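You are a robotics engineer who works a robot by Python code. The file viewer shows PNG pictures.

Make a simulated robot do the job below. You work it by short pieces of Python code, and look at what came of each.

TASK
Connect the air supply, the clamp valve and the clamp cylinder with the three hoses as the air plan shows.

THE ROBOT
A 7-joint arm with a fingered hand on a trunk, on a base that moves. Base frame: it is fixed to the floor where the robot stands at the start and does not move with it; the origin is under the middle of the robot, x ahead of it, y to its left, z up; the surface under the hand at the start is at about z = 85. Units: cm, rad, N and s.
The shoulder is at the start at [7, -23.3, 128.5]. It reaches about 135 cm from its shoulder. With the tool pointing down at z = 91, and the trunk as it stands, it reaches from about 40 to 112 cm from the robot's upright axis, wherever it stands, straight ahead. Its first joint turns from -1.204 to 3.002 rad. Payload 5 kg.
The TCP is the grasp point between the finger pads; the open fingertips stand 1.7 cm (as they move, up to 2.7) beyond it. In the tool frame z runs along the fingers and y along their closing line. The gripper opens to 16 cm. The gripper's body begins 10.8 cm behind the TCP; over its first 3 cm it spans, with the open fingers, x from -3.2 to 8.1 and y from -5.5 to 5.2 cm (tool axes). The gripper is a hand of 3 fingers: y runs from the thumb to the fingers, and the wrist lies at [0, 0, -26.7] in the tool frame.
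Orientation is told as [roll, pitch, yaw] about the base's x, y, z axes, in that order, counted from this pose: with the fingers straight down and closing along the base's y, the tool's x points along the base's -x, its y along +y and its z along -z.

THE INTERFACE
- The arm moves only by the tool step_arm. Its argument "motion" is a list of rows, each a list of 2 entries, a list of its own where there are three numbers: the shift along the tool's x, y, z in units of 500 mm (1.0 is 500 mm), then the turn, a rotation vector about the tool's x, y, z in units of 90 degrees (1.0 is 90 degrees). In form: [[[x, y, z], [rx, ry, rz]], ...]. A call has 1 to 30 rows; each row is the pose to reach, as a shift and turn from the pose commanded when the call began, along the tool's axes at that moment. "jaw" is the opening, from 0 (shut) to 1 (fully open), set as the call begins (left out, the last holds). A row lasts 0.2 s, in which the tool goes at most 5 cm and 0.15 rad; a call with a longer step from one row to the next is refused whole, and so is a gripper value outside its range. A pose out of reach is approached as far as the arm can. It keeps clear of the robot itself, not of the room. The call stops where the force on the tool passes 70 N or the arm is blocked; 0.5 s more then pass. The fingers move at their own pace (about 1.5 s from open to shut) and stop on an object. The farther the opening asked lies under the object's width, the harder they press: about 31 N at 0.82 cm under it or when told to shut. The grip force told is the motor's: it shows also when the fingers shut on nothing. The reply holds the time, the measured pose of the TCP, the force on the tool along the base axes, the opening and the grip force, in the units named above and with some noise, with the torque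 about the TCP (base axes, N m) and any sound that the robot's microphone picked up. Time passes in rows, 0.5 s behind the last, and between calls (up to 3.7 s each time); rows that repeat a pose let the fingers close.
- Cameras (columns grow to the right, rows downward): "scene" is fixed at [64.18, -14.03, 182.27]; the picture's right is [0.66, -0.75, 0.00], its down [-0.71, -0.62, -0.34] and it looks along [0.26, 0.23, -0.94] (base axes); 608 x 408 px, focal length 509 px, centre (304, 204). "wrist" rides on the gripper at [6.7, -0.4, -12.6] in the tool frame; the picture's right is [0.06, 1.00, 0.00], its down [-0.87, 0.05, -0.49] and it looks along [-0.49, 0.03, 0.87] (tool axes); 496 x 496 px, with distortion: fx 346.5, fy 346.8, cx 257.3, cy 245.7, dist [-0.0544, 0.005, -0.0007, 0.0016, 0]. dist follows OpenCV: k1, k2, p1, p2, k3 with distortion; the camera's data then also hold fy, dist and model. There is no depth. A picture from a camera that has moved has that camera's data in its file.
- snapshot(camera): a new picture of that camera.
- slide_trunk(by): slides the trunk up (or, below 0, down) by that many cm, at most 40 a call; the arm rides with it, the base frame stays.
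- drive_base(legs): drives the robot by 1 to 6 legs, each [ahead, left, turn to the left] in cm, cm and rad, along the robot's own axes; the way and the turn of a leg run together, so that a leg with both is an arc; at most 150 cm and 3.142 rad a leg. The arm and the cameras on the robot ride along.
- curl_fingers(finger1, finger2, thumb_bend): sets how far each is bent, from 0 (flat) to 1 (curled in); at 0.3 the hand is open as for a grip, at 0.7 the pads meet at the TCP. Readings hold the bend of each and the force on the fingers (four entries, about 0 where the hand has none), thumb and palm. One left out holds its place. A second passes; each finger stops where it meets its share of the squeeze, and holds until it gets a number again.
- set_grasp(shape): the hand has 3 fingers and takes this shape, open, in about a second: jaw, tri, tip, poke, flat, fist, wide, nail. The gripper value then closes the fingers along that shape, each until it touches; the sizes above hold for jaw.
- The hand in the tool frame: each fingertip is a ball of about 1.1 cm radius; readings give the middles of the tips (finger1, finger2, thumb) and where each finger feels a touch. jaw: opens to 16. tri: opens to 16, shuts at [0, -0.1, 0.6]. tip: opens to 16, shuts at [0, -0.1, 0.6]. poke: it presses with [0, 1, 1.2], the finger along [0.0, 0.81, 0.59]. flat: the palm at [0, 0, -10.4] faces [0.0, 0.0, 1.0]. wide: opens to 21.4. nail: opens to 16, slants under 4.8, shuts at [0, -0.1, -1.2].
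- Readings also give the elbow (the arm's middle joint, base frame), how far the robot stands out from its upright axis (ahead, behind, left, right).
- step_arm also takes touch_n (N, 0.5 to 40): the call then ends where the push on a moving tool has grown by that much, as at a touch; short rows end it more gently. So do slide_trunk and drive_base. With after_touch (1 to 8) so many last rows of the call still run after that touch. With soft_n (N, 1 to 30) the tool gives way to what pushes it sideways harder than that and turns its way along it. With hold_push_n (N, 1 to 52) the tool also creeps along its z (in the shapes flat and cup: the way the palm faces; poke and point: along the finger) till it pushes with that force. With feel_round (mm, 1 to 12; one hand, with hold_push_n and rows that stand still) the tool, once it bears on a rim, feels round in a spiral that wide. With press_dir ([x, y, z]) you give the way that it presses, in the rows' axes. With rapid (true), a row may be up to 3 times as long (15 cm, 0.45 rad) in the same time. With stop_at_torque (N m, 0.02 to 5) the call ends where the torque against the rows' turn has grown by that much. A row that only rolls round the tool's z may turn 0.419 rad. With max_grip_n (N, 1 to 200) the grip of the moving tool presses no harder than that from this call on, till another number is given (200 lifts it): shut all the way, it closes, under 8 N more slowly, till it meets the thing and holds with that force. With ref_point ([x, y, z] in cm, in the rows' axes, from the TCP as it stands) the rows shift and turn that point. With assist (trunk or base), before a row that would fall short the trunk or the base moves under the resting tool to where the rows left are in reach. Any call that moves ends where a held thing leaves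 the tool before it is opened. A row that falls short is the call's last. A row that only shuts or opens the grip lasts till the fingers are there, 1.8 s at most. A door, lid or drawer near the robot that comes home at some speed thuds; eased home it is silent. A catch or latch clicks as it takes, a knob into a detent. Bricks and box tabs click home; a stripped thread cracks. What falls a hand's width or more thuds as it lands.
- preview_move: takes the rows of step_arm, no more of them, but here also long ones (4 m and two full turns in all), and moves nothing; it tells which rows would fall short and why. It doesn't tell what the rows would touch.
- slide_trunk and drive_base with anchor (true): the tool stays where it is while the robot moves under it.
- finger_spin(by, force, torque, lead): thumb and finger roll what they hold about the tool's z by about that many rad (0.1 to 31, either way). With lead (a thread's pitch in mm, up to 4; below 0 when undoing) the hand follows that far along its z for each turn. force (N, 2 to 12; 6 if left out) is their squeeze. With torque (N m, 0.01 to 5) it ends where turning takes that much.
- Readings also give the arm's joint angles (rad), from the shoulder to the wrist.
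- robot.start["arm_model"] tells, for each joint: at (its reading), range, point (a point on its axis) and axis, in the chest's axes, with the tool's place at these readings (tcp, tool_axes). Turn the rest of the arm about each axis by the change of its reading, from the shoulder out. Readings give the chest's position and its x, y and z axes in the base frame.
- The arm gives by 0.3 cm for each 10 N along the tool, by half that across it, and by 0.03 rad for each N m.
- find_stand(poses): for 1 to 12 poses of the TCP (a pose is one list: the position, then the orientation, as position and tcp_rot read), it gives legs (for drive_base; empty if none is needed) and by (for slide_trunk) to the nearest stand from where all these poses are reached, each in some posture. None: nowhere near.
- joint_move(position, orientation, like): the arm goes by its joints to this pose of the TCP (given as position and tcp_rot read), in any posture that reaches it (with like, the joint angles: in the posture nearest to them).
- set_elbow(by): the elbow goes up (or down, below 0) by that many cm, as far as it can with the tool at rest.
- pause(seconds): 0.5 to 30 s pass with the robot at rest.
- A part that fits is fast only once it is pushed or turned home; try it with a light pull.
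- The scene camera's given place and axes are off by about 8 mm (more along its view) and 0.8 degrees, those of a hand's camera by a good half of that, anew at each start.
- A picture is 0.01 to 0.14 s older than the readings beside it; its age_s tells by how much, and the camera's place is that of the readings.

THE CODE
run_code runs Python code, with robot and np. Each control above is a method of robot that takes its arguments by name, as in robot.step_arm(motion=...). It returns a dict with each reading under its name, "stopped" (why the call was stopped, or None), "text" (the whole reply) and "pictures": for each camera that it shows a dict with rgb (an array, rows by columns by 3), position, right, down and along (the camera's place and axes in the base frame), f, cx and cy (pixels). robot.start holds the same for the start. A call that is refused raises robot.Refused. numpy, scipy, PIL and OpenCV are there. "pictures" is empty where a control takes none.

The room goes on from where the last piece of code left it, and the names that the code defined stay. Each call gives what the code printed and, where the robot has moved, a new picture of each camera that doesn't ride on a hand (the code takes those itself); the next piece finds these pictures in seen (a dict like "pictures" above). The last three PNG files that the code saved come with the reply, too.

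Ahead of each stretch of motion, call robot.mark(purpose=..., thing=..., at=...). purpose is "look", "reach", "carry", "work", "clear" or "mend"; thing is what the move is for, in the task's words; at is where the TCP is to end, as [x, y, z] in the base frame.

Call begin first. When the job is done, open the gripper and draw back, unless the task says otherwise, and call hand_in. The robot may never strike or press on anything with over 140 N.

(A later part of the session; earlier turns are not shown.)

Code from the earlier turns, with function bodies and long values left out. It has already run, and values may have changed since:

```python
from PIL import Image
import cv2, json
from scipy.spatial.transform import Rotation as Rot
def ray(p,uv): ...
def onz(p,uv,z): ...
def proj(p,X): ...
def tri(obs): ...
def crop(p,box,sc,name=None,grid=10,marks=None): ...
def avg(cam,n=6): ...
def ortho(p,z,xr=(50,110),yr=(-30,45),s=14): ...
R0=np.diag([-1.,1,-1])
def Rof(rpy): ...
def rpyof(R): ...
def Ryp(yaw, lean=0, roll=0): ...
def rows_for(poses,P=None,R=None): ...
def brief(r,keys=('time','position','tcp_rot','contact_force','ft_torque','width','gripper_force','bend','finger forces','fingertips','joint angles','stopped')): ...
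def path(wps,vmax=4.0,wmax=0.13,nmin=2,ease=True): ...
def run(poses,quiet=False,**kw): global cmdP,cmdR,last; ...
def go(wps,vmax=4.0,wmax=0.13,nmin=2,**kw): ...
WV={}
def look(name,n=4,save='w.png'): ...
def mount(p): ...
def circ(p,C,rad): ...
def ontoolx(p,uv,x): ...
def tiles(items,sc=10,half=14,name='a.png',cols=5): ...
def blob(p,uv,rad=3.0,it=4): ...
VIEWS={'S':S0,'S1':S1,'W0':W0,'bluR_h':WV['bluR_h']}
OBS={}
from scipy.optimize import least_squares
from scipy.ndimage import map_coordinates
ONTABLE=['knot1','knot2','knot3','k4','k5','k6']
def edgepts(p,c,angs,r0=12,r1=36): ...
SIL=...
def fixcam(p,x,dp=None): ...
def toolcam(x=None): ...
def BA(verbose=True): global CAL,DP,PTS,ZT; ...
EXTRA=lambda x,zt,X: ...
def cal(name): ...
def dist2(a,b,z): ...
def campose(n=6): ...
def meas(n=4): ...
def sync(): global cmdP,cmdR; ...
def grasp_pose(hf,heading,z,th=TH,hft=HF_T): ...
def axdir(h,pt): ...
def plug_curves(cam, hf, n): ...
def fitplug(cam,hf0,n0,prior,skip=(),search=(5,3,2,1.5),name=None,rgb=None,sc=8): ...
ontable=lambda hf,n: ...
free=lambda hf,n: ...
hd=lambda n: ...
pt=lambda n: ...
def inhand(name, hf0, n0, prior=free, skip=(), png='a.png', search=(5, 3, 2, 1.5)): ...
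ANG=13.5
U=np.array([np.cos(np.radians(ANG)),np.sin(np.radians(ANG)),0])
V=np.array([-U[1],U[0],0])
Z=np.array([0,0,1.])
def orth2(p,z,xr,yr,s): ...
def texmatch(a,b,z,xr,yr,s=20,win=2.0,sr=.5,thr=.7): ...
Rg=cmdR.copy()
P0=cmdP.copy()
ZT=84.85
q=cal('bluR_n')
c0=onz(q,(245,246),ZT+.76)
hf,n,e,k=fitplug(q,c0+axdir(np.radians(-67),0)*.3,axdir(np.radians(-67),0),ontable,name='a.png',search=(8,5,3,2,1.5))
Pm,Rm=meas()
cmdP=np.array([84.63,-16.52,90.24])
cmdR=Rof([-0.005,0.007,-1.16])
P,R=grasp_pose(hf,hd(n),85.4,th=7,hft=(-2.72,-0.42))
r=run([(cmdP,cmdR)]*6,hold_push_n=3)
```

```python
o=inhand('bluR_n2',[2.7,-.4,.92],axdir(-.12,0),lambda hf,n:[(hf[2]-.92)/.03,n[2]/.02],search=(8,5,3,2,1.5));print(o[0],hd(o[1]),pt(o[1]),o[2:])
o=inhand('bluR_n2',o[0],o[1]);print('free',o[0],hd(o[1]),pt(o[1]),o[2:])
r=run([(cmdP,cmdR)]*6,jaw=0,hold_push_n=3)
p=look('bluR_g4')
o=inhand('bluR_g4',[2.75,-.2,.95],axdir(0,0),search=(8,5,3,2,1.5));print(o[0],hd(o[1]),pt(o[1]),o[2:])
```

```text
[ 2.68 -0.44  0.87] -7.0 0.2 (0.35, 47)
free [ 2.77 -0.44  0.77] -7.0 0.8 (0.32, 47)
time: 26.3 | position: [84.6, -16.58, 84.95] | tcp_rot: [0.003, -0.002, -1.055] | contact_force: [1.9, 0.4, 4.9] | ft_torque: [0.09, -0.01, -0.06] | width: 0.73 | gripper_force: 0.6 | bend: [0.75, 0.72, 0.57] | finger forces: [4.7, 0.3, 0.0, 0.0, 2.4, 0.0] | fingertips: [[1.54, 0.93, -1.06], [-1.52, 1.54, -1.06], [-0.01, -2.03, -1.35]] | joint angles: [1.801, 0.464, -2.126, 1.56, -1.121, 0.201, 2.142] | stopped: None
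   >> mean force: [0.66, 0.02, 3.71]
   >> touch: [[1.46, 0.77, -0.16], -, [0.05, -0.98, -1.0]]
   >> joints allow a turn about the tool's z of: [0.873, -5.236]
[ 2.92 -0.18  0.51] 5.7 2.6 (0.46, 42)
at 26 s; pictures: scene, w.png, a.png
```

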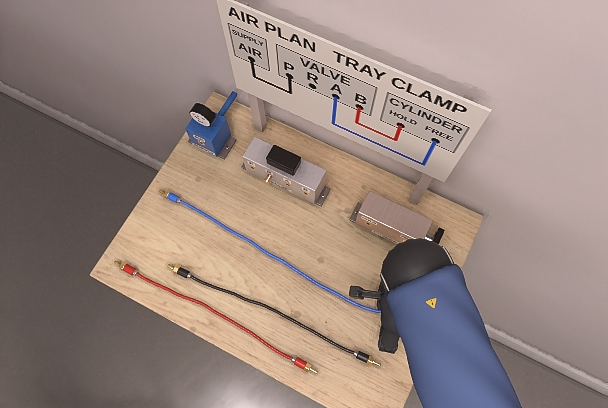

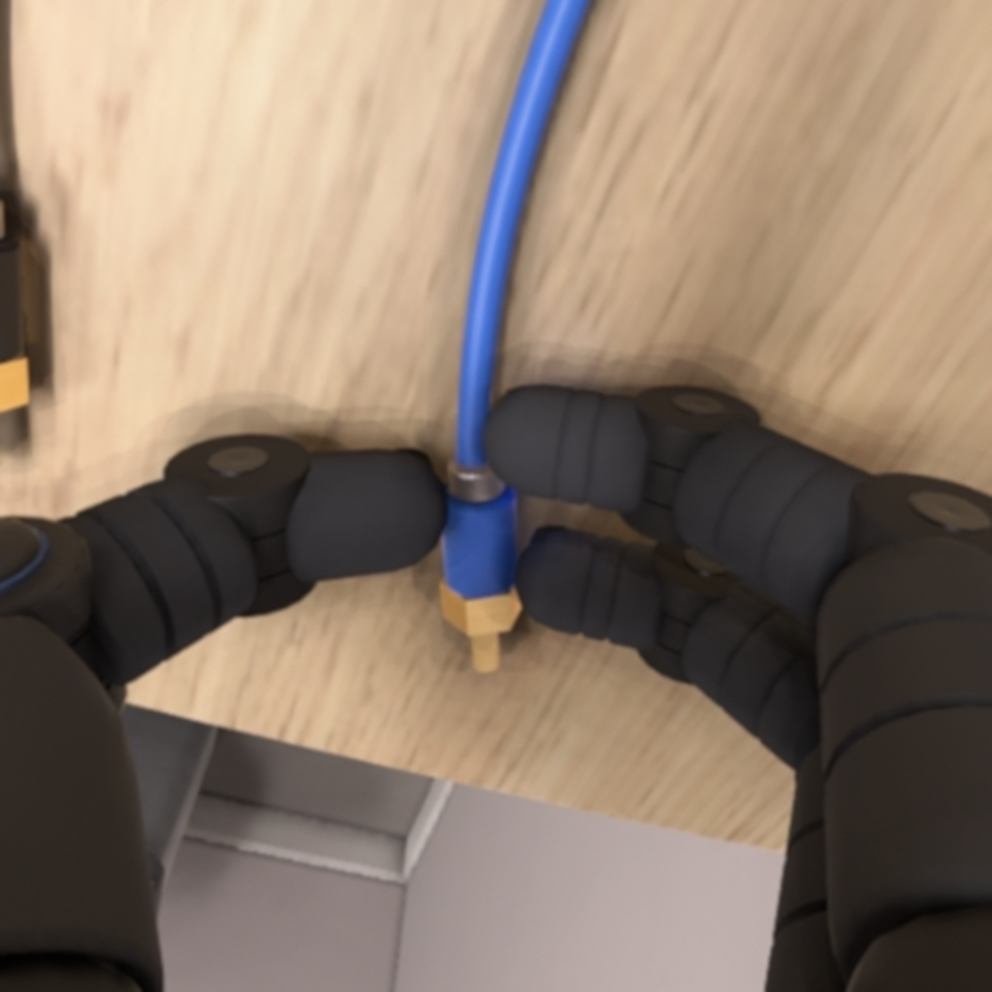

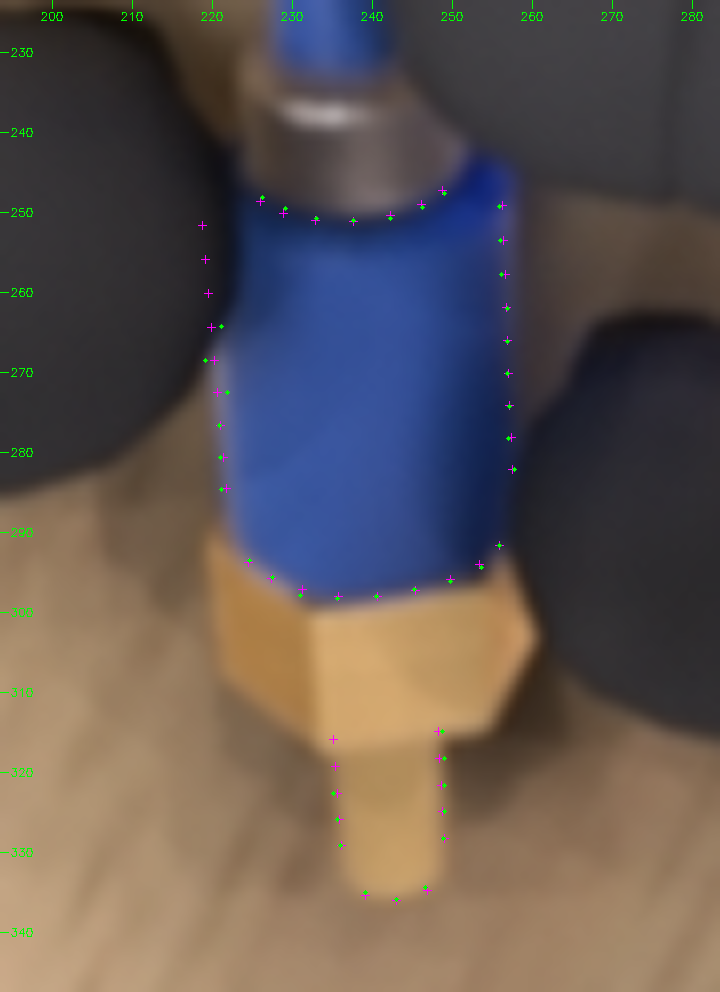

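```python
r=robot.pause(seconds=1.0);last=r;brief(r)
p=look('bluR_g5')
o=inhand('bluR_g5',[2.75,-.2,.85],axdir(0.08,0),search=(8,5,3,2,1.5));print(o[0],hd(o[1]),pt(o[1]),o[2:])
```

```text
time: 27.5 | position: [84.59, -16.63, 84.92] | tcp_rot: [0.0, -0.001, -1.055] | contact_force: [1.5, 1.1, 3.1] | ft_torque: [0.02, 0.0, -0.03] | width: 0.38 | gripper_force: 30.9 | bend: [0.75, 0.73, 0.59] | finger forces: [9.2, 12.7, 0.1, 0.0, 25.8, 0.1] | fingertips: [[1.53, 0.79, -1.06], [-1.5, 1.34, -1.23], [0.04, -1.58, -1.37]] | joint angles: [1.801, 0.464, -2.128, 1.56, -1.122, 0.202, 2.14] | stopped: None
   >> mean force: [0.91, 0.66, 2.57]
   >> touch: [[1.04, 0.42, -0.78], [-1.53, 0.62, -0.99], [-0.03, -0.74, -1.01]]
[ 2.76 -0.19  0.8 ] 0.4 0.9 (0.29, 35)
at 27 s; pictures: scene, w.png, a.png
```

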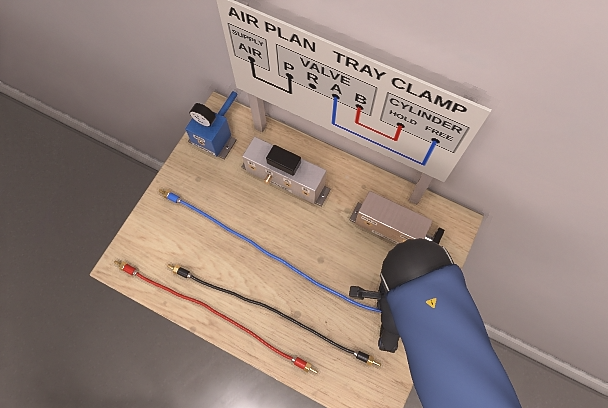

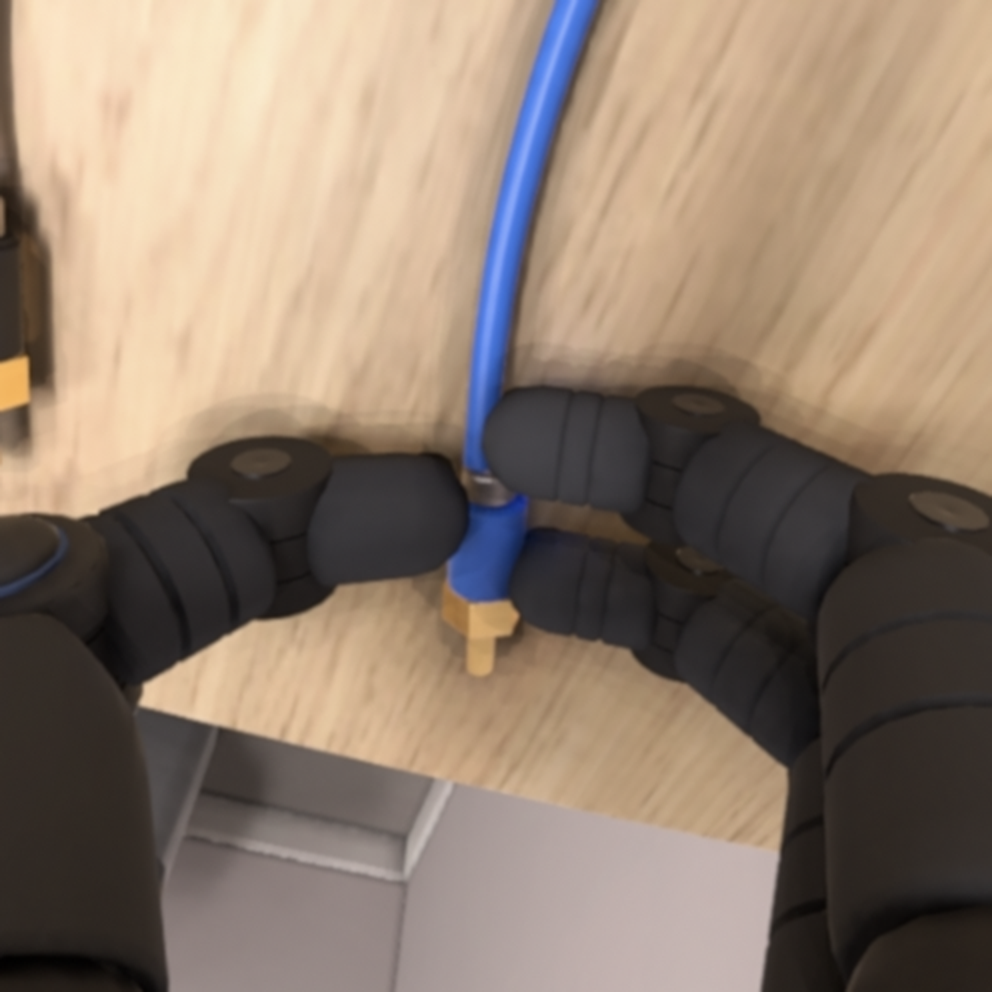

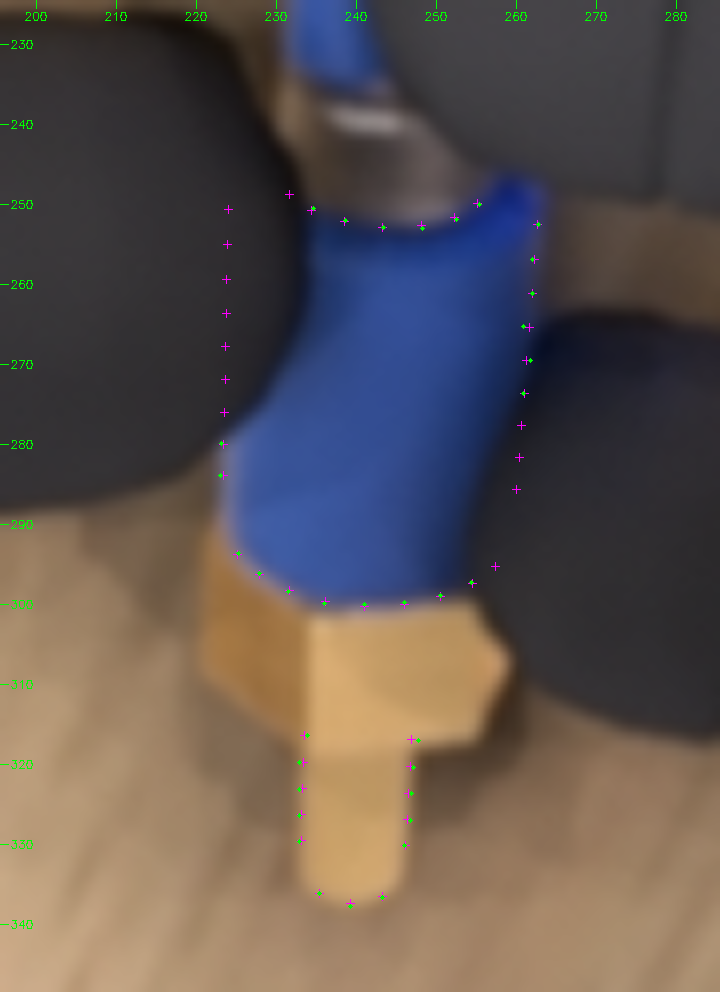

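```python
def insert_pose(port,gap,hf,n,roll=0,dyaw=0,dpitch=0):
    # hf,n in frame F (x fwd,y left,z up on the tool); returns TCP pose with hex front 'gap' before the port
    h=np.arctan2(n[1],n[0]);e=np.arcsin(n[2])
    A=Rot.from_euler('ZY',[h,-e]).as_matrix()   # plug frame in F
    Wd=Rot.from_euler('ZYX',[ANG+dyaw,-dpitch,roll],degrees=True).as_matrix()
    RF=Wd@A.T
    return port-gap*U-RF@hf,RF@R0
HF=np.array([2.72,-.19,.86]);N=axdir(np.radians(.4),0)
port=np.array([96.1,-11.06,89.35])
P,R=insert_pose(port,3.7,HF,N);print(P,rpyof(R))
robot.mark(purpose='carry',thing='blue hose plug to cylinder port FREE',at=list(map(float,P)))
mid=P-3*U;mid[2]=88.5
r=go([(cmdP+[0,0,2.0],Ryp(-57)),(mid,Ryp(-2)),(P,R)],vmax=2.,wmax=.12)
p=look('FREE_1')
o=inhand('FREE_1',HF,N);print(o[0],hd(o[1]),pt(o[1]),o[2:])
```

```text
[ 89.81 -12.36  88.49] [0.   0.   0.23]
time: 30.2 | position: [89.8, -12.38, 88.38] | tcp_rot: [0.0, 0.003, 0.235] | contact_force: [0.2, 0.5, -0.8] | ft_torque: [0.02, 0.0, -0.04] | width: 0.15 | gripper_force: 21.7 | bend: [0.75, 0.73, 0.59] | finger forces: [5.4, 10.1, 0.0, 0.1, 21.5, 0.0] | fingertips: [[1.47, 0.69, -0.99], [-1.55, 1.33, -1.01], [0.0, -1.56, -1.31]] | joint angles: [1.859, 0.33, -2.197, 1.405, -1.089, 0.349, 0.84] | stopped: None
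   >> touch: [[0.83, 0.32, -0.92], [-1.56, 0.61, -0.87], [0.07, -0.79, -0.94]]
   >> joints allow a turn about the tool's z of: [2.269, -4.014]
[ 2.78 -0.27  0.61] -1.1 0.6 (0.42, 33)
at 30 s; pictures: scene, w.png, a.png
```

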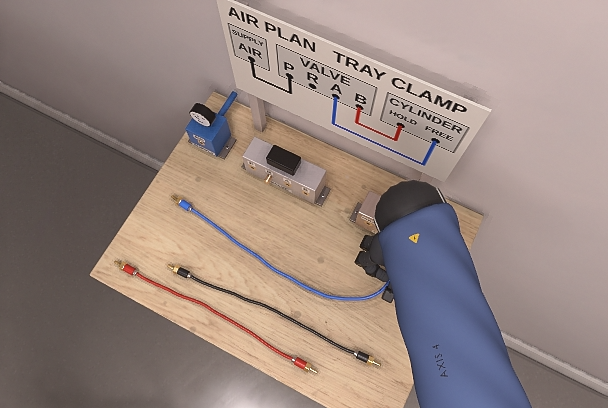

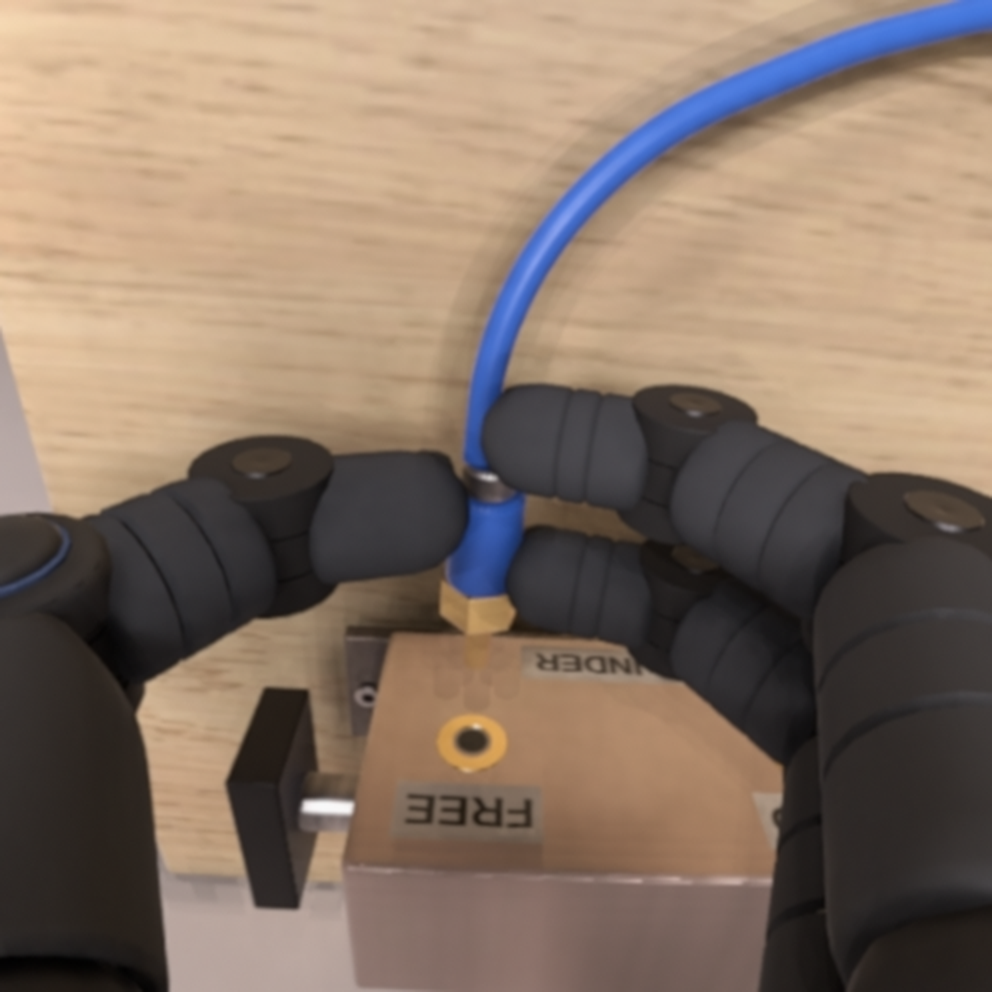

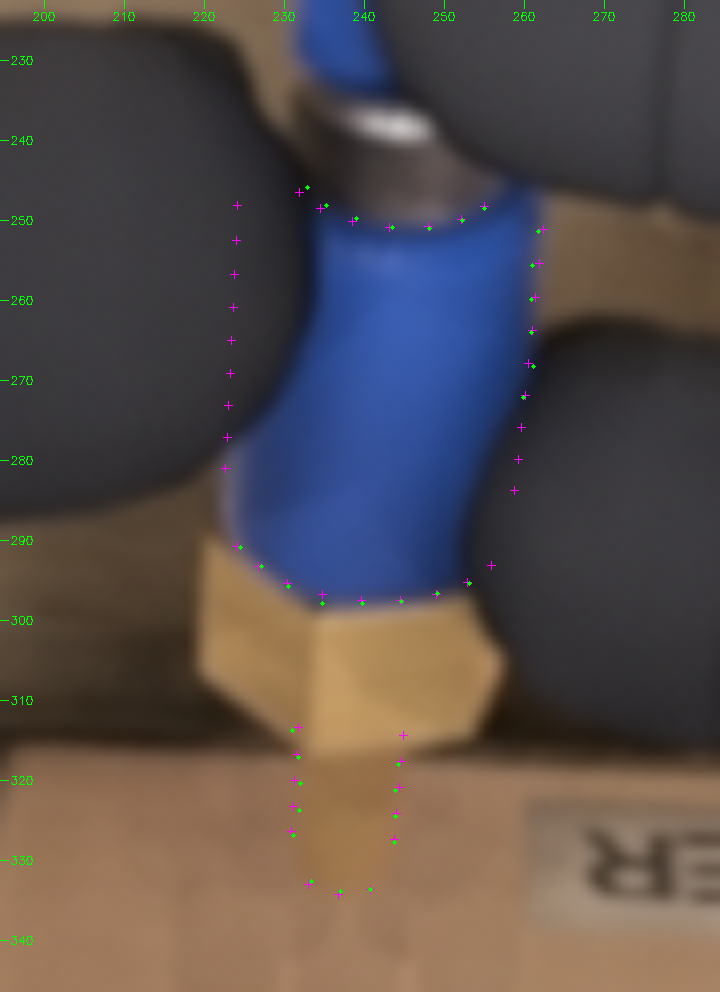

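```python
def ringfit(p,c,rmax=26,png=None):
    # centre of the brass ring and of the dark hole
    rgb=p['rgb'].astype(float);I=np.log(rgb+12);Y=I[...,0]*.6+I[...,1]*.4-I[...,2]
    h=blob(p,c,7);pts=[]
    for a in np.radians(np.arange(0,360,10)):
        rr=np.arange(9,rmax,.1);u=h[0]+rr*np.cos(a);v=h[1]+rr*np.sin(a)
        d=np.convolve(np.gradient(map_coordinates(Y,[v,u],order=1)),np.ones(13)/13,'same');i=np.argmin(d[7:-7])+7;pts.append((u[i],v[i]))
    return h,np.array(pts)
def ring3d(cam,pts,X0,rad=None):
    def res(z):
        X=X0+z[0]*V+z[1]*Z+(z[2]*U if rad else 0);out=[]
        for uv in pts:
            o,d=ray(cam,uv);Q=o+d*((X-o)@U)/(d@U);out.append(np.linalg.norm(Q-X)-(rad or z[2]))
        return np.array(out)
    s=least_squares(res,[0,0,0 if rad else .8],loss='soft_l1',f_scale=.02);z=s.x
    return X0+z[0]*V+z[1]*Z+(z[2]*U if rad else 0),(rad or z[2]),np.median(np.abs(s.fun))
h,pts=ringfit(WV['FREE_1'],(236,370));print(h,pts.mean(0))
VIEWS['FREE_1']=WV['FREE_1'];OBS['FREE']['FREE_1']=h
# grain matches between high and low pictures
def addtex(a,b,xr,yr,nmax=8,win=2.0,thr=.7,sr=.5):
    for v in(a,b):
        if v not in VIEWS: VIEWS[v]=WV[v]
    A,B=cal(a),cal(b);m=texmatch(A,B,ZT,xr,yr,win=win,thr=thr,sr=sr)
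    if len(m)<4: print('few',len(m));return
    X=np.array([x[0][:2] for x in m]);Y=np.array([x[1][:2] for x in m])
    M,inl=cv2.estimateAffine2D(X.astype(np.float32),Y.astype(np.float32),ransacReprojThreshold=.08);m=[x for x,i in zip(m,inl.ravel()) if i]
    X=np.array([x[0] for x in m]);sel=[int(np.argmax([x[2] for x in m]))]
    while len(sel)<min(nmax,len(m)): sel.append(int(np.argmax(np.min(np.linalg.norm(X[:,None]-X[sel],axis=2),1))))
    for i in sel:
        k=f't_{a}_{b}_{i}';OBS[k]={a:tuple(proj(A,m[i][0])),b:tuple(proj(B,m[i][1]))};ONTABLE.append(k)
    print(a,b,len(m),'matches')
addtex('bluR_h','bluR_n2',(72,96),(-26,-6));addtex('bluR_h','FREE_1',(72,96),(-26,-4));addtex('bluR_h','bluR_t',(72,96),(-26,-6))
pn=WV['bluR_n'];VIEWS['bluR_n']=pn
SIL+= [('bluR_n',0,edgepts(pn,(313,223),np.arange(100,215,12))),('bluR_n',1,edgepts(pn,(304,291),np.arange(100,215,12))),('bluR_n',2,edgepts(pn,(179,254),np.arange(-25,85,12),r1=38))]
EXTRA=lambda x,zt,X:[[(zt-85.0)/.06]]
import inspect
BA(False)
print({k:v[:3] for k,v in DP.items()})
q=cal('FREE_1');print(ring3d(q,pts,PTS['FREE']))
crop(q,(200,300,280,400),9,'a.png',marks=pts)
```

```text
(235.49, 370.13) [235.59 370.61]
bluR_h bluR_n2 37 matches
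bluR_h FREE_1 16 matches
bluR_h bluR_t 61 matches
wrist [ 0.27 -0.05  0.15] [0.23 0.5  0.03] scene [-0.09  0.08 -0.29] [ 0.03 -0.1   0.5 ] table 84.97 +- 0.05 rad 1.062 cost 27.1
AIR [85.73 33.11 89.41] [0.15 0.12 0.11]
P [88.55 21.41 89.4 ] [0.13 0.09 0.11]
A [90.38 13.62 89.4 ] [0.12 0.08 0.11]
B [91.29  9.72 89.4 ] [0.12 0.08 0.11]
HOLD [94.42 -3.44 89.4 ] [0.11 0.09 0.11]
FREE [ 96.26 -11.18  89.41] [0.08 0.05 0.09]
{'W0': array([-0.  ,  0.01, -0.01]), 'bluR_h': array([ 0.  , -0.07, -0.02]), 'FREE_1': array([-0.11,  0.02,  0.01]), 'bluR_n2': array([ 0.03,  0.05, -0.03]), 'bluR_t': array([ 0.04, -0.02,  0.07]), 'bluR_n': array([-0.,  0., -0.])}
(array([ 96.26, -11.17,  89.43]), np.float64(0.8413178490981664), np.float64(0.01186316345434052))
at 30 s; pictures: a.png
```

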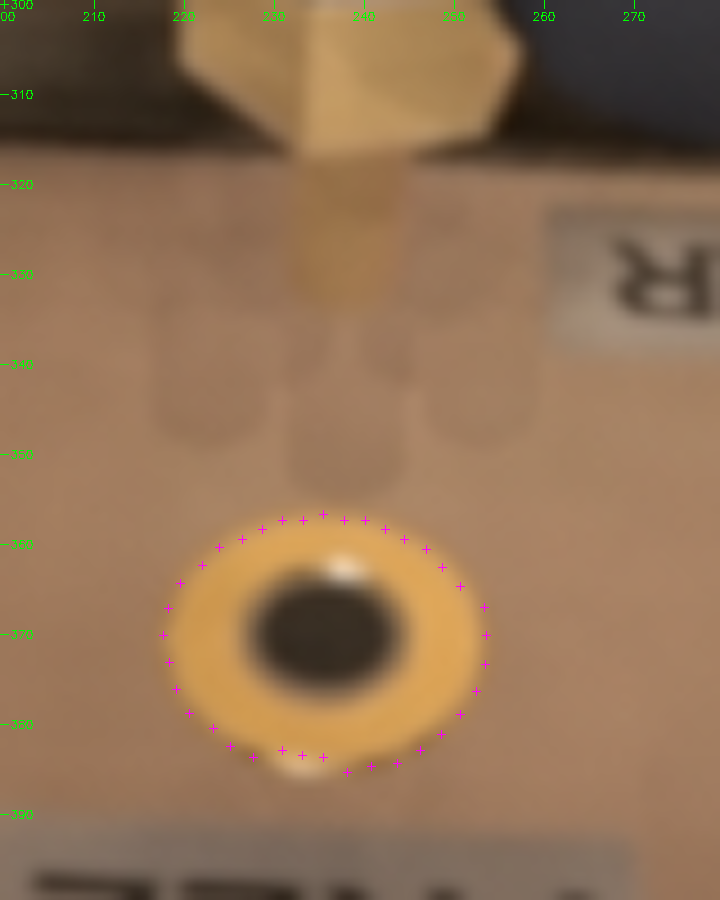

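```python
for nm,h0,a0 in(('bluR_n2',[2.7,-.44,.85],-.12),('bluR_g5',[2.72,-.19,.85],0),('FREE_1',[2.72,-.25,.75],0)):
    o=inhand(nm,h0,axdir(a0,0));print(nm,'free',o[0],hd(o[1]),pt(o[1]),o[2:])
    for zz in(.75,.9):
        o=inhand(nm,h0,axdir(a0,0),lambda hf,n:[(hf[2]-zz)/.01,n[2]/.03]);print(nm,zz,o[0],hd(o[1]),pt(o[1]),o[2:])
def toF(name,X):
    # base point -> F frame of that view, through the calibrated camera
    q=cal(name);tc=toolcam();Rc=np.stack([q['right'],q['down'],q['along']],1);Tc=np.stack([tc['right'],tc['down'],tc['along']],1)
    return R0@(tc['position']+Tc@(Rc.T@(X-q['position'])))
pF=toF('FREE_1',PTS['FREE']);uF=toF('FREE_1',PTS['FREE']+U)-pF;print('port in F',pF,hd(uF),pt(uF))
```

```text
bluR_n2 free [ 2.73 -0.39  0.86] -7.2 1.0 (0.32, 47)
bluR_n2 0.75 [ 2.82 -0.4   0.75] -7.2 1.6 (0.34, 47)
bluR_n2 0.9 [ 2.7  -0.39  0.9 ] -7.2 0.7 (0.32, 47)
bluR_g5 free [ 2.73 -0.14  0.89] 0.3 1.1 (0.29, 35)
bluR_g5 0.75 [ 2.85 -0.14  0.75] 0.2 2.0 (0.33, 35)
bluR_g5 0.9 [ 2.72 -0.14  0.9 ] 0.3 0.9 (0.29, 35)
FREE_1 free [ 2.75 -0.22  0.69] -1.2 0.8 (0.42, 33)
FREE_1 0.75 [ 2.69 -0.21  0.75] -1.0 0.2 (0.39, 32)
FREE_1 0.9 [ 2.56 -0.22  0.9 ] -0.9 -0.7 (0.45, 32)
port in F [ 6.45 -0.23  1.08] 0.0 0.2
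at 30 s; pictures: a.png
```

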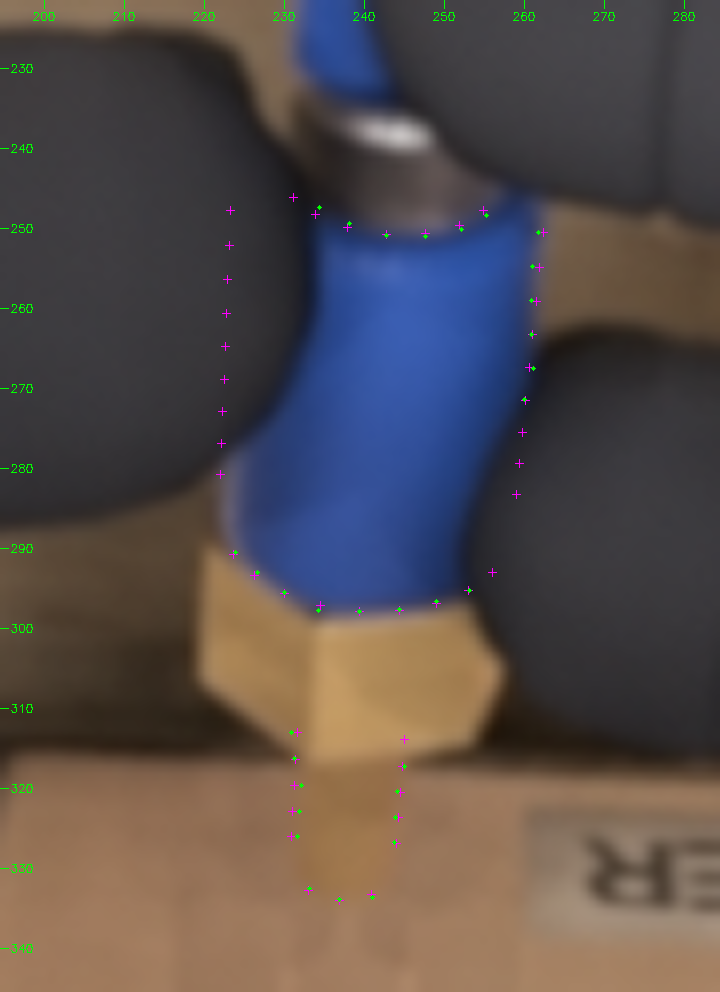

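```python
def nowpose(name):
    # tool pose of that view, consistent with the calibrated camera
    q=cal(name);tc=toolcam();Rc=np.stack([q['right'],q['down'],q['along']],1);Tc=np.stack([tc['right'],tc['down'],tc['along']],1)
    R=Rc@Tc.T;return q['position']-R@tc['position'],R
cmdP,cmdR=nowpose('FREE_1');print(cmdP,rpyof(cmdR))
HF=np.array([2.71,-.21,.75]);N=axdir(np.radians(-1.0),np.radians(.3))
P,R=insert_pose(PTS['FREE'],1.85,HF,N,dyaw=.5);print(P)
robot.mark(purpose='work',thing='blue hose plug into cylinder port FREE',at=list(map(float,P+1.85*U)))
r=go([(P,R)],vmax=.6,nmin=4,touch_n=5)
p=look('FREE_2',save=None)
h,pts=ringfit(p,(237,345));q=cal(p)
o=inhand('FREE_2',HF,N);print(o[0],hd(o[1]),pt(o[1]),o[2:])
print(toF('FREE_2',PTS['FREE']))
crop(q,(195,270,285,390),8,'b.png',marks=proj(q,PTS['FREE']+.84*np.array([np.cos(t)*V+np.sin(t)*Z for t in np.linspace(0,6.28,20)])))
```

```text
[ 89.93 -12.46  88.35] [0.   0.   0.23]
[ 91.79 -12.11  88.67]
time: 31.6 | position: [91.66, -12.19, 88.68] | tcp_rot: [-0.003, 0.002, 0.259] | contact_force: [-0.5, -0.1, -0.4] | ft_torque: [0.0, 0.01, -0.05] | width: 0.15 | gripper_force: 21.6 | bend: [0.75, 0.73, 0.59] | finger forces: [5.4, 10.0, 0.1, 0.1, 21.6, 0.0] | fingertips: [[1.47, 0.69, -0.99], [-1.55, 1.33, -1.01], [0.0, -1.56, -1.31]] | joint angles: [1.854, 0.302, -2.204, 1.347, -1.093, 0.374, 0.791] | stopped: None
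   >> touch: [[0.83, 0.27, -0.86], [-1.55, 0.59, -0.92], [-0.01, -0.83, -0.84]]
   >> joints allow a turn about the tool's z of: [2.269, -4.014]
[ 2.76 -0.22  0.73] -1.0 1.7 (0.36, 32)
[ 4.58 -0.38  0.73]
at 32 s; pictures: scene, a.png, b.png
```

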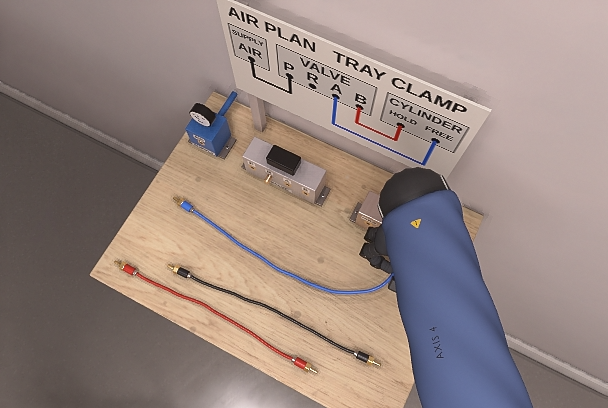

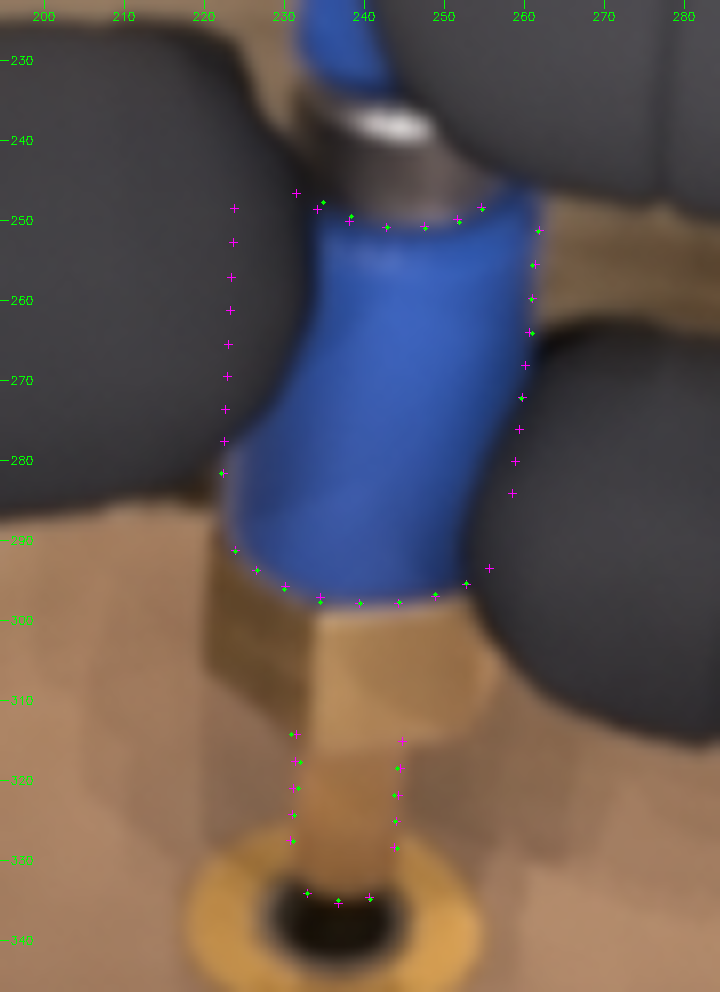

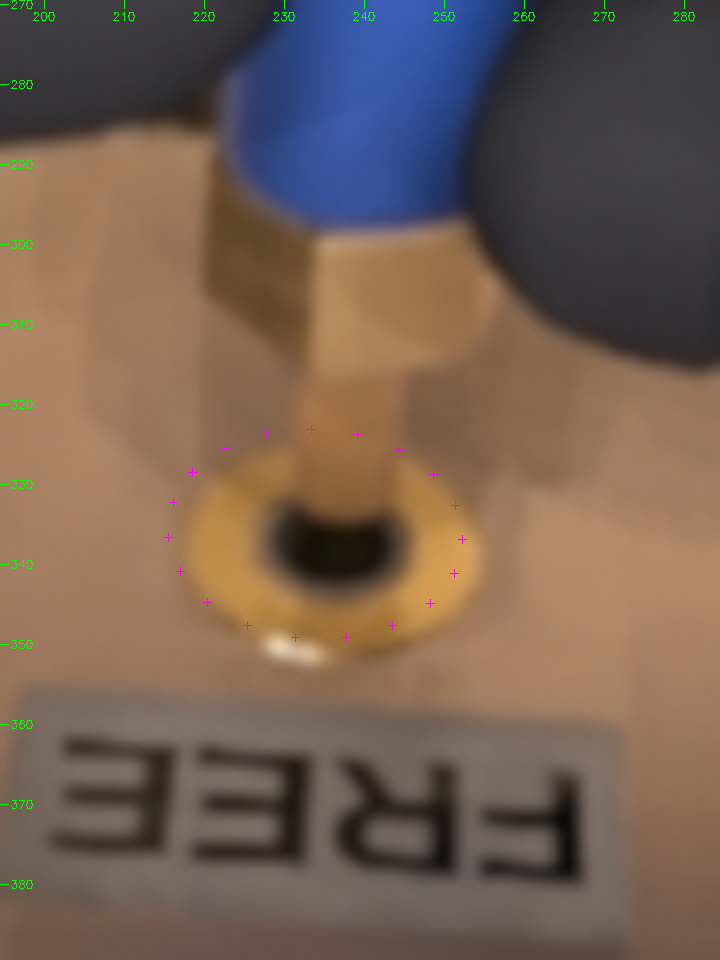

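```python
Pa=cmdP.copy();Ra=cmdR.copy()
r=run([(Pa+U*d,Ra) for d in np.arange(.2,2.21,.2)],touch_n=8)
print('advance',(np.array(r['position'])-Pa)@U)
def peek(name):
    p=look(name,save=None);g=dict(p);g['rgb']=(255*(p['rgb']/255.)**.75).astype(np.uint8)
    crop(g,(170,205,320,375),6,'b.png');return p
peek('FREE_3');
```

```text
time: 33.8 | position: [92.61, -11.76, 88.68] | tcp_rot: [-0.003, -0.004, 0.259] | contact_force: [-1.3, -1.0, 2.7] | ft_torque: [0.05, -0.11, 0.0] | width: 0.11 | gripper_force: 16.6 | bend: [0.75, 0.73, 0.59] | finger forces: [5.7, 12.6, 0.0, 0.1, 26.3, 0.0] | fingertips: [[1.47, 0.69, -0.99], [-1.55, 1.33, -1.01], [0.0, -1.56, -1.31]] | joint angles: [1.845, 0.286, -2.204, 1.307, -1.096, 0.384, 0.773] | stopped: stopped in row 8: the force on the tool changed by as much as was asked; the commanded pose now lies on the row's line, as far along as the tool got
   >> touch: [[0.82, 0.21, -0.88], [-1.54, 0.53, -0.92], [0.08, -0.76, -0.85]]
   >> joints allow a turn about the tool's z of: [2.443, -3.84]
   >> stopped in row 8: the force on the tool changed by as much as was asked; the commanded pose now lies on the row's line, as far along as the tool got
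advance 0.8812791936061761
at 34 s; pictures: scene, b.png
```

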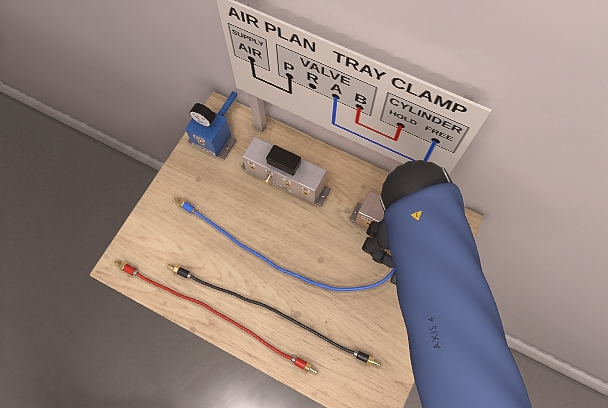

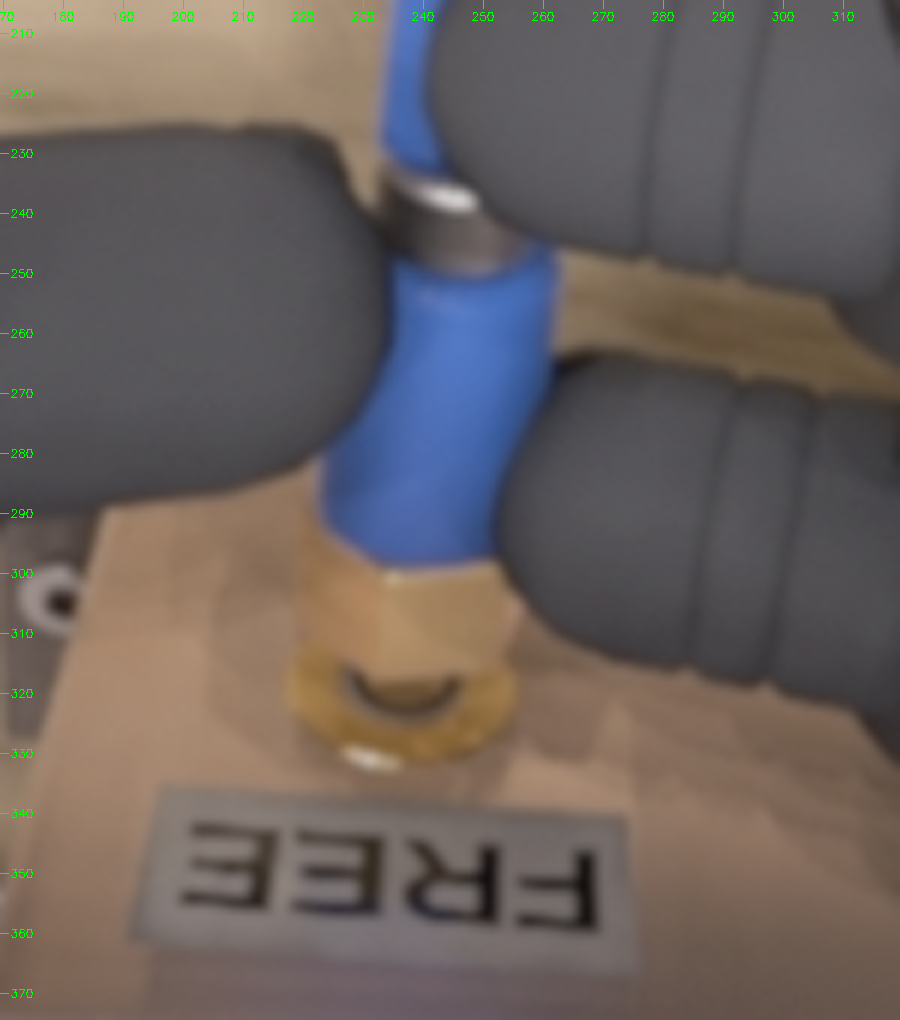

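```python
Pb=cmdP.copy();Rb=cmdR.copy()
r=run([(Pb+U*d+Z*.08,Rb) for d in np.arange(.15,1.51,.15)],touch_n=28)
print('advance',(np.array(r['position'])-Pa)@U)
peek('FREE_4');
```

```text
time: 36.1 | position: [93.54, -11.65, 88.69] | tcp_rot: [-0.006, 0.003, 0.257] | contact_force: [-25.3, -7.0, 2.6] | ft_torque: [0.04, -0.22, -0.03] | width: 0.11 | gripper_force: 30.8 | bend: [0.75, 0.73, 0.59] | finger forces: [13.1, 13.3, 0.1, 0.0, 27.9, 0.0] | fingertips: [[1.47, 0.69, -0.99], [-1.55, 1.33, -1.01], [0.0, -1.56, -1.31]] | joint angles: [1.838, 0.267, -2.208, 1.267, -1.103, 0.401, 0.754] | stopped: None
   >> touch: [[0.86, 0.34, -0.9], [-1.54, 0.58, -0.77], [0.0, -0.81, -0.86]]
   >> joints allow a turn about the tool's z of: [2.443, -3.84]
   >> heard: snap
advance 1.8112622096001716
at 36 s; pictures: scene, b.png
```

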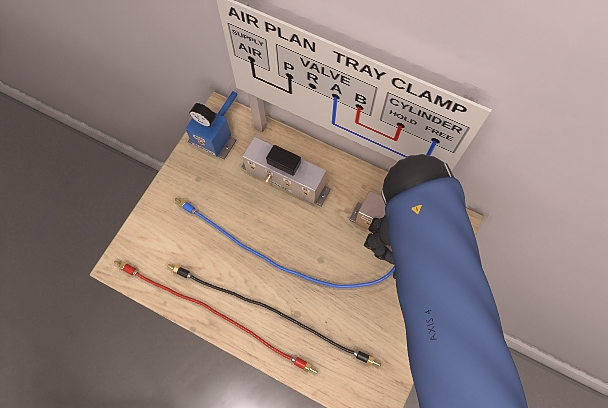

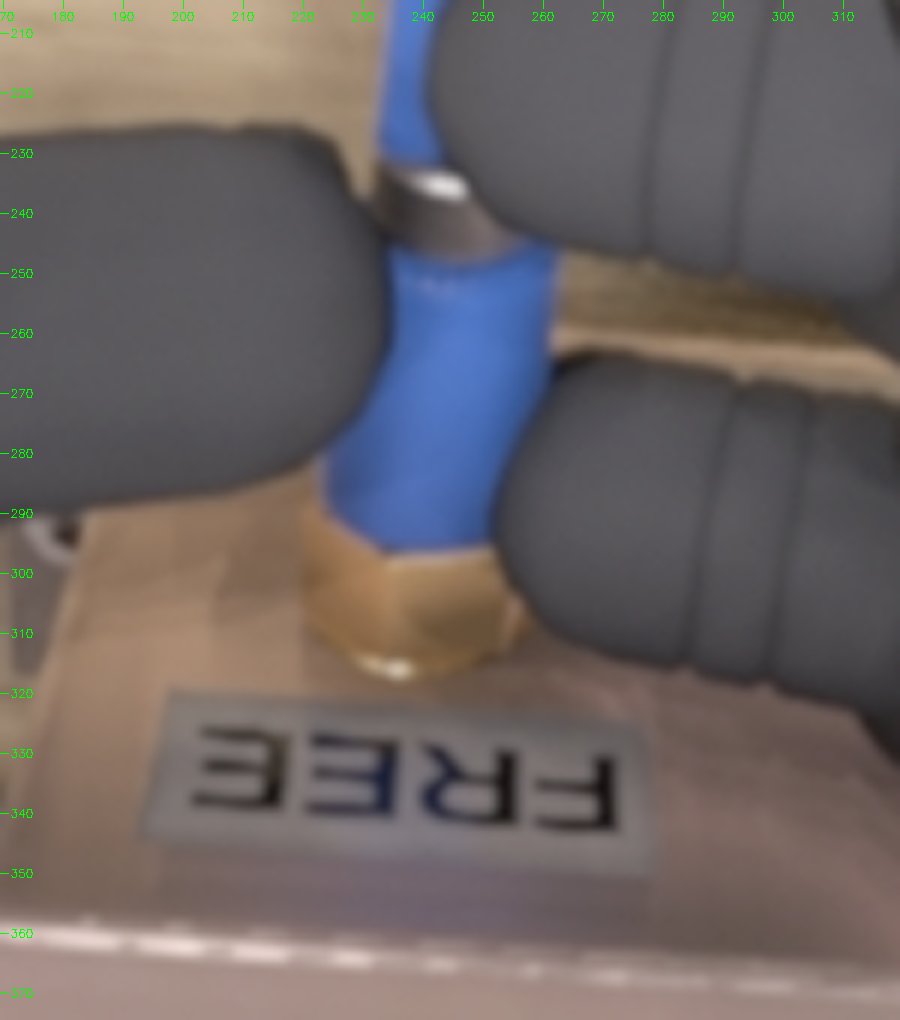

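```python
Pc=cmdP.copy()
robot.mark(purpose='work',thing='blue hose plug in FREE, light pull',at=list(map(float,Pc-.8*U)))
r=run([(Pc-U*d,Rb) for d in (.3,.55,.72,.82,.82,.82)])
print('advance',(np.array(r['position'])-Pa)@U,'force along',np.array(r['contact_force'])@U)
peek('FREE_5');
```

```text
time: 37.6 | position: [93.39, -11.69, 88.72] | tcp_rot: [-0.005, 0.001, 0.259] | contact_force: [-2.3, 0.9, 0.7] | ft_torque: [0.0, 0.0, 0.05] | width: 0.12 | gripper_force: 18.7 | bend: [0.75, 0.73, 0.59] | finger forces: [5.8, 9.8, 0.0, 0.0, 20.6, 0.0] | fingertips: [[1.47, 0.69, -0.99], [-1.55, 1.33, -1.01], [0.0, -1.56, -1.31]] | joint angles: [1.841, 0.276, -2.204, 1.281, -1.103, 0.394, 0.759] | stopped: None
   >> mean force: [-2.37, -0.23, 0.97]
   >> touch: [[0.77, 0.26, -0.98], [-1.48, 0.68, -0.93], [0.03, -0.77, -0.91]]
   >> joints allow a turn about the tool's z of: [2.443, -3.84]
advance 1.6560689069862784 force along -2.0263499894443413
at 38 s; pictures: scene, b.png
```

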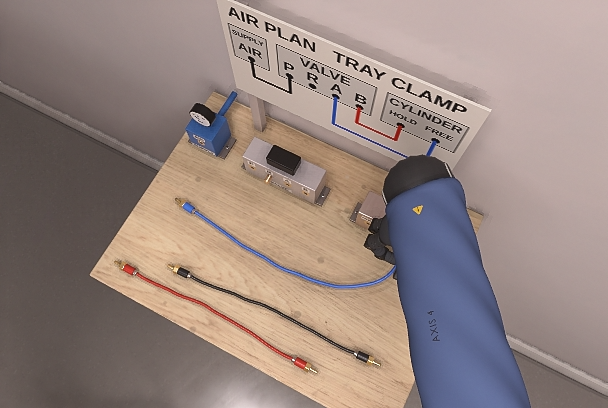

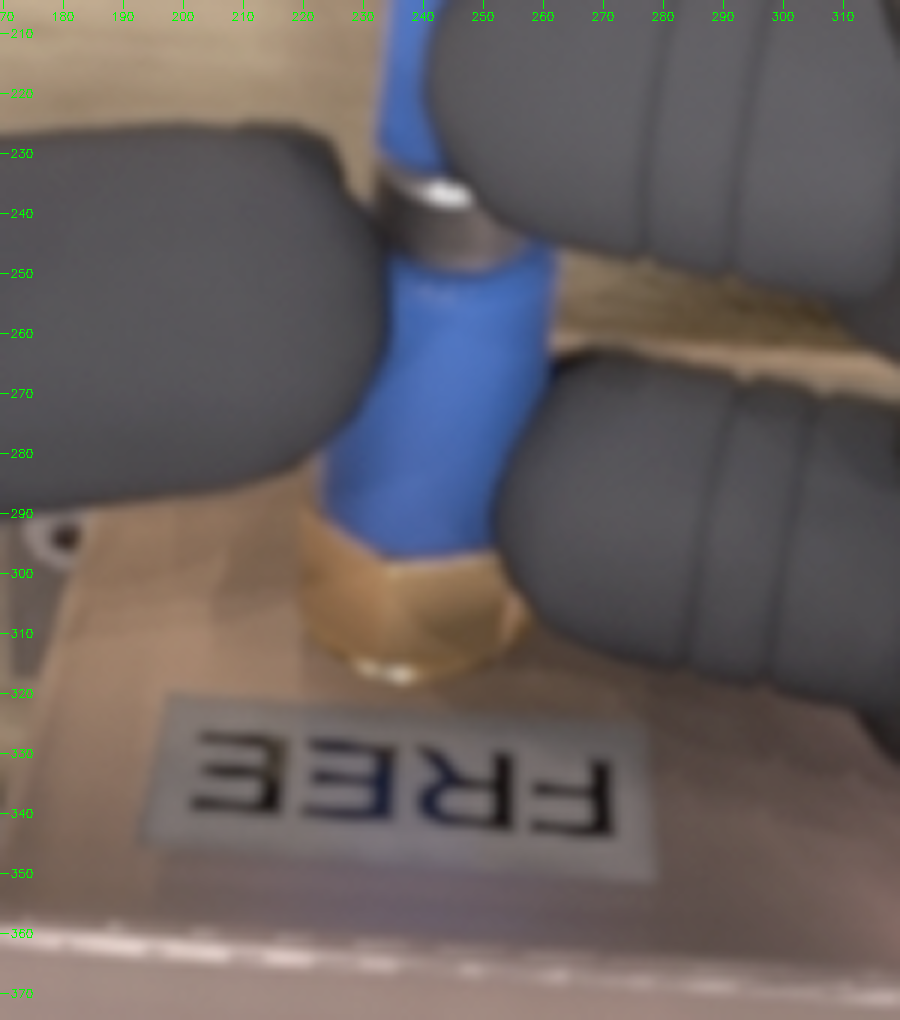

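```python
r=run([(Pc-U*d,Rb) for d in (1.0,1.17,1.17,1.17)])
print('advance',(np.array(r['position'])-Pa)@U,'force along',np.array(r['contact_force'])@U)
peek('FREE_6');
S2=avg('scene');q=fixcam(S2,CAL)
Image.fromarray(ortho(q,85.75,(64,94),(5,35),32)).save('a.png')
```

```text
time: 38.7 | position: [93.32, -11.68, 88.85] | tcp_rot: [-0.005, 0.001, 0.259] | contact_force: [8.1, 2.6, 0.8] | ft_torque: [-0.02, 0.07, 0.0] | width: 0.13 | gripper_force: 4.9 | bend: [0.74, 0.73, 0.59] | finger forces: [1.2, 5.0, 0.1, 0.1, 10.2, 0.1] | fingertips: [[1.45, 0.81, -0.85], [-1.55, 1.33, -1.01], [0.03, -1.74, -1.39]] | joint angles: [1.843, 0.281, -2.201, 1.29, -1.103, 0.389, 0.761] | stopped: None
   >> mean force: [7.62, 2.43, 0.34]
   >> touch: [[0.76, 0.28, -0.78], [-1.49, 0.54, -0.78], [-0.09, -0.82, -0.85]]
   >> joints allow a turn about the tool's z of: [2.443, -3.84]
advance 1.590337466196993 force along 8.483154301246534
at 39 s; pictures: scene, b.png, a.png
```

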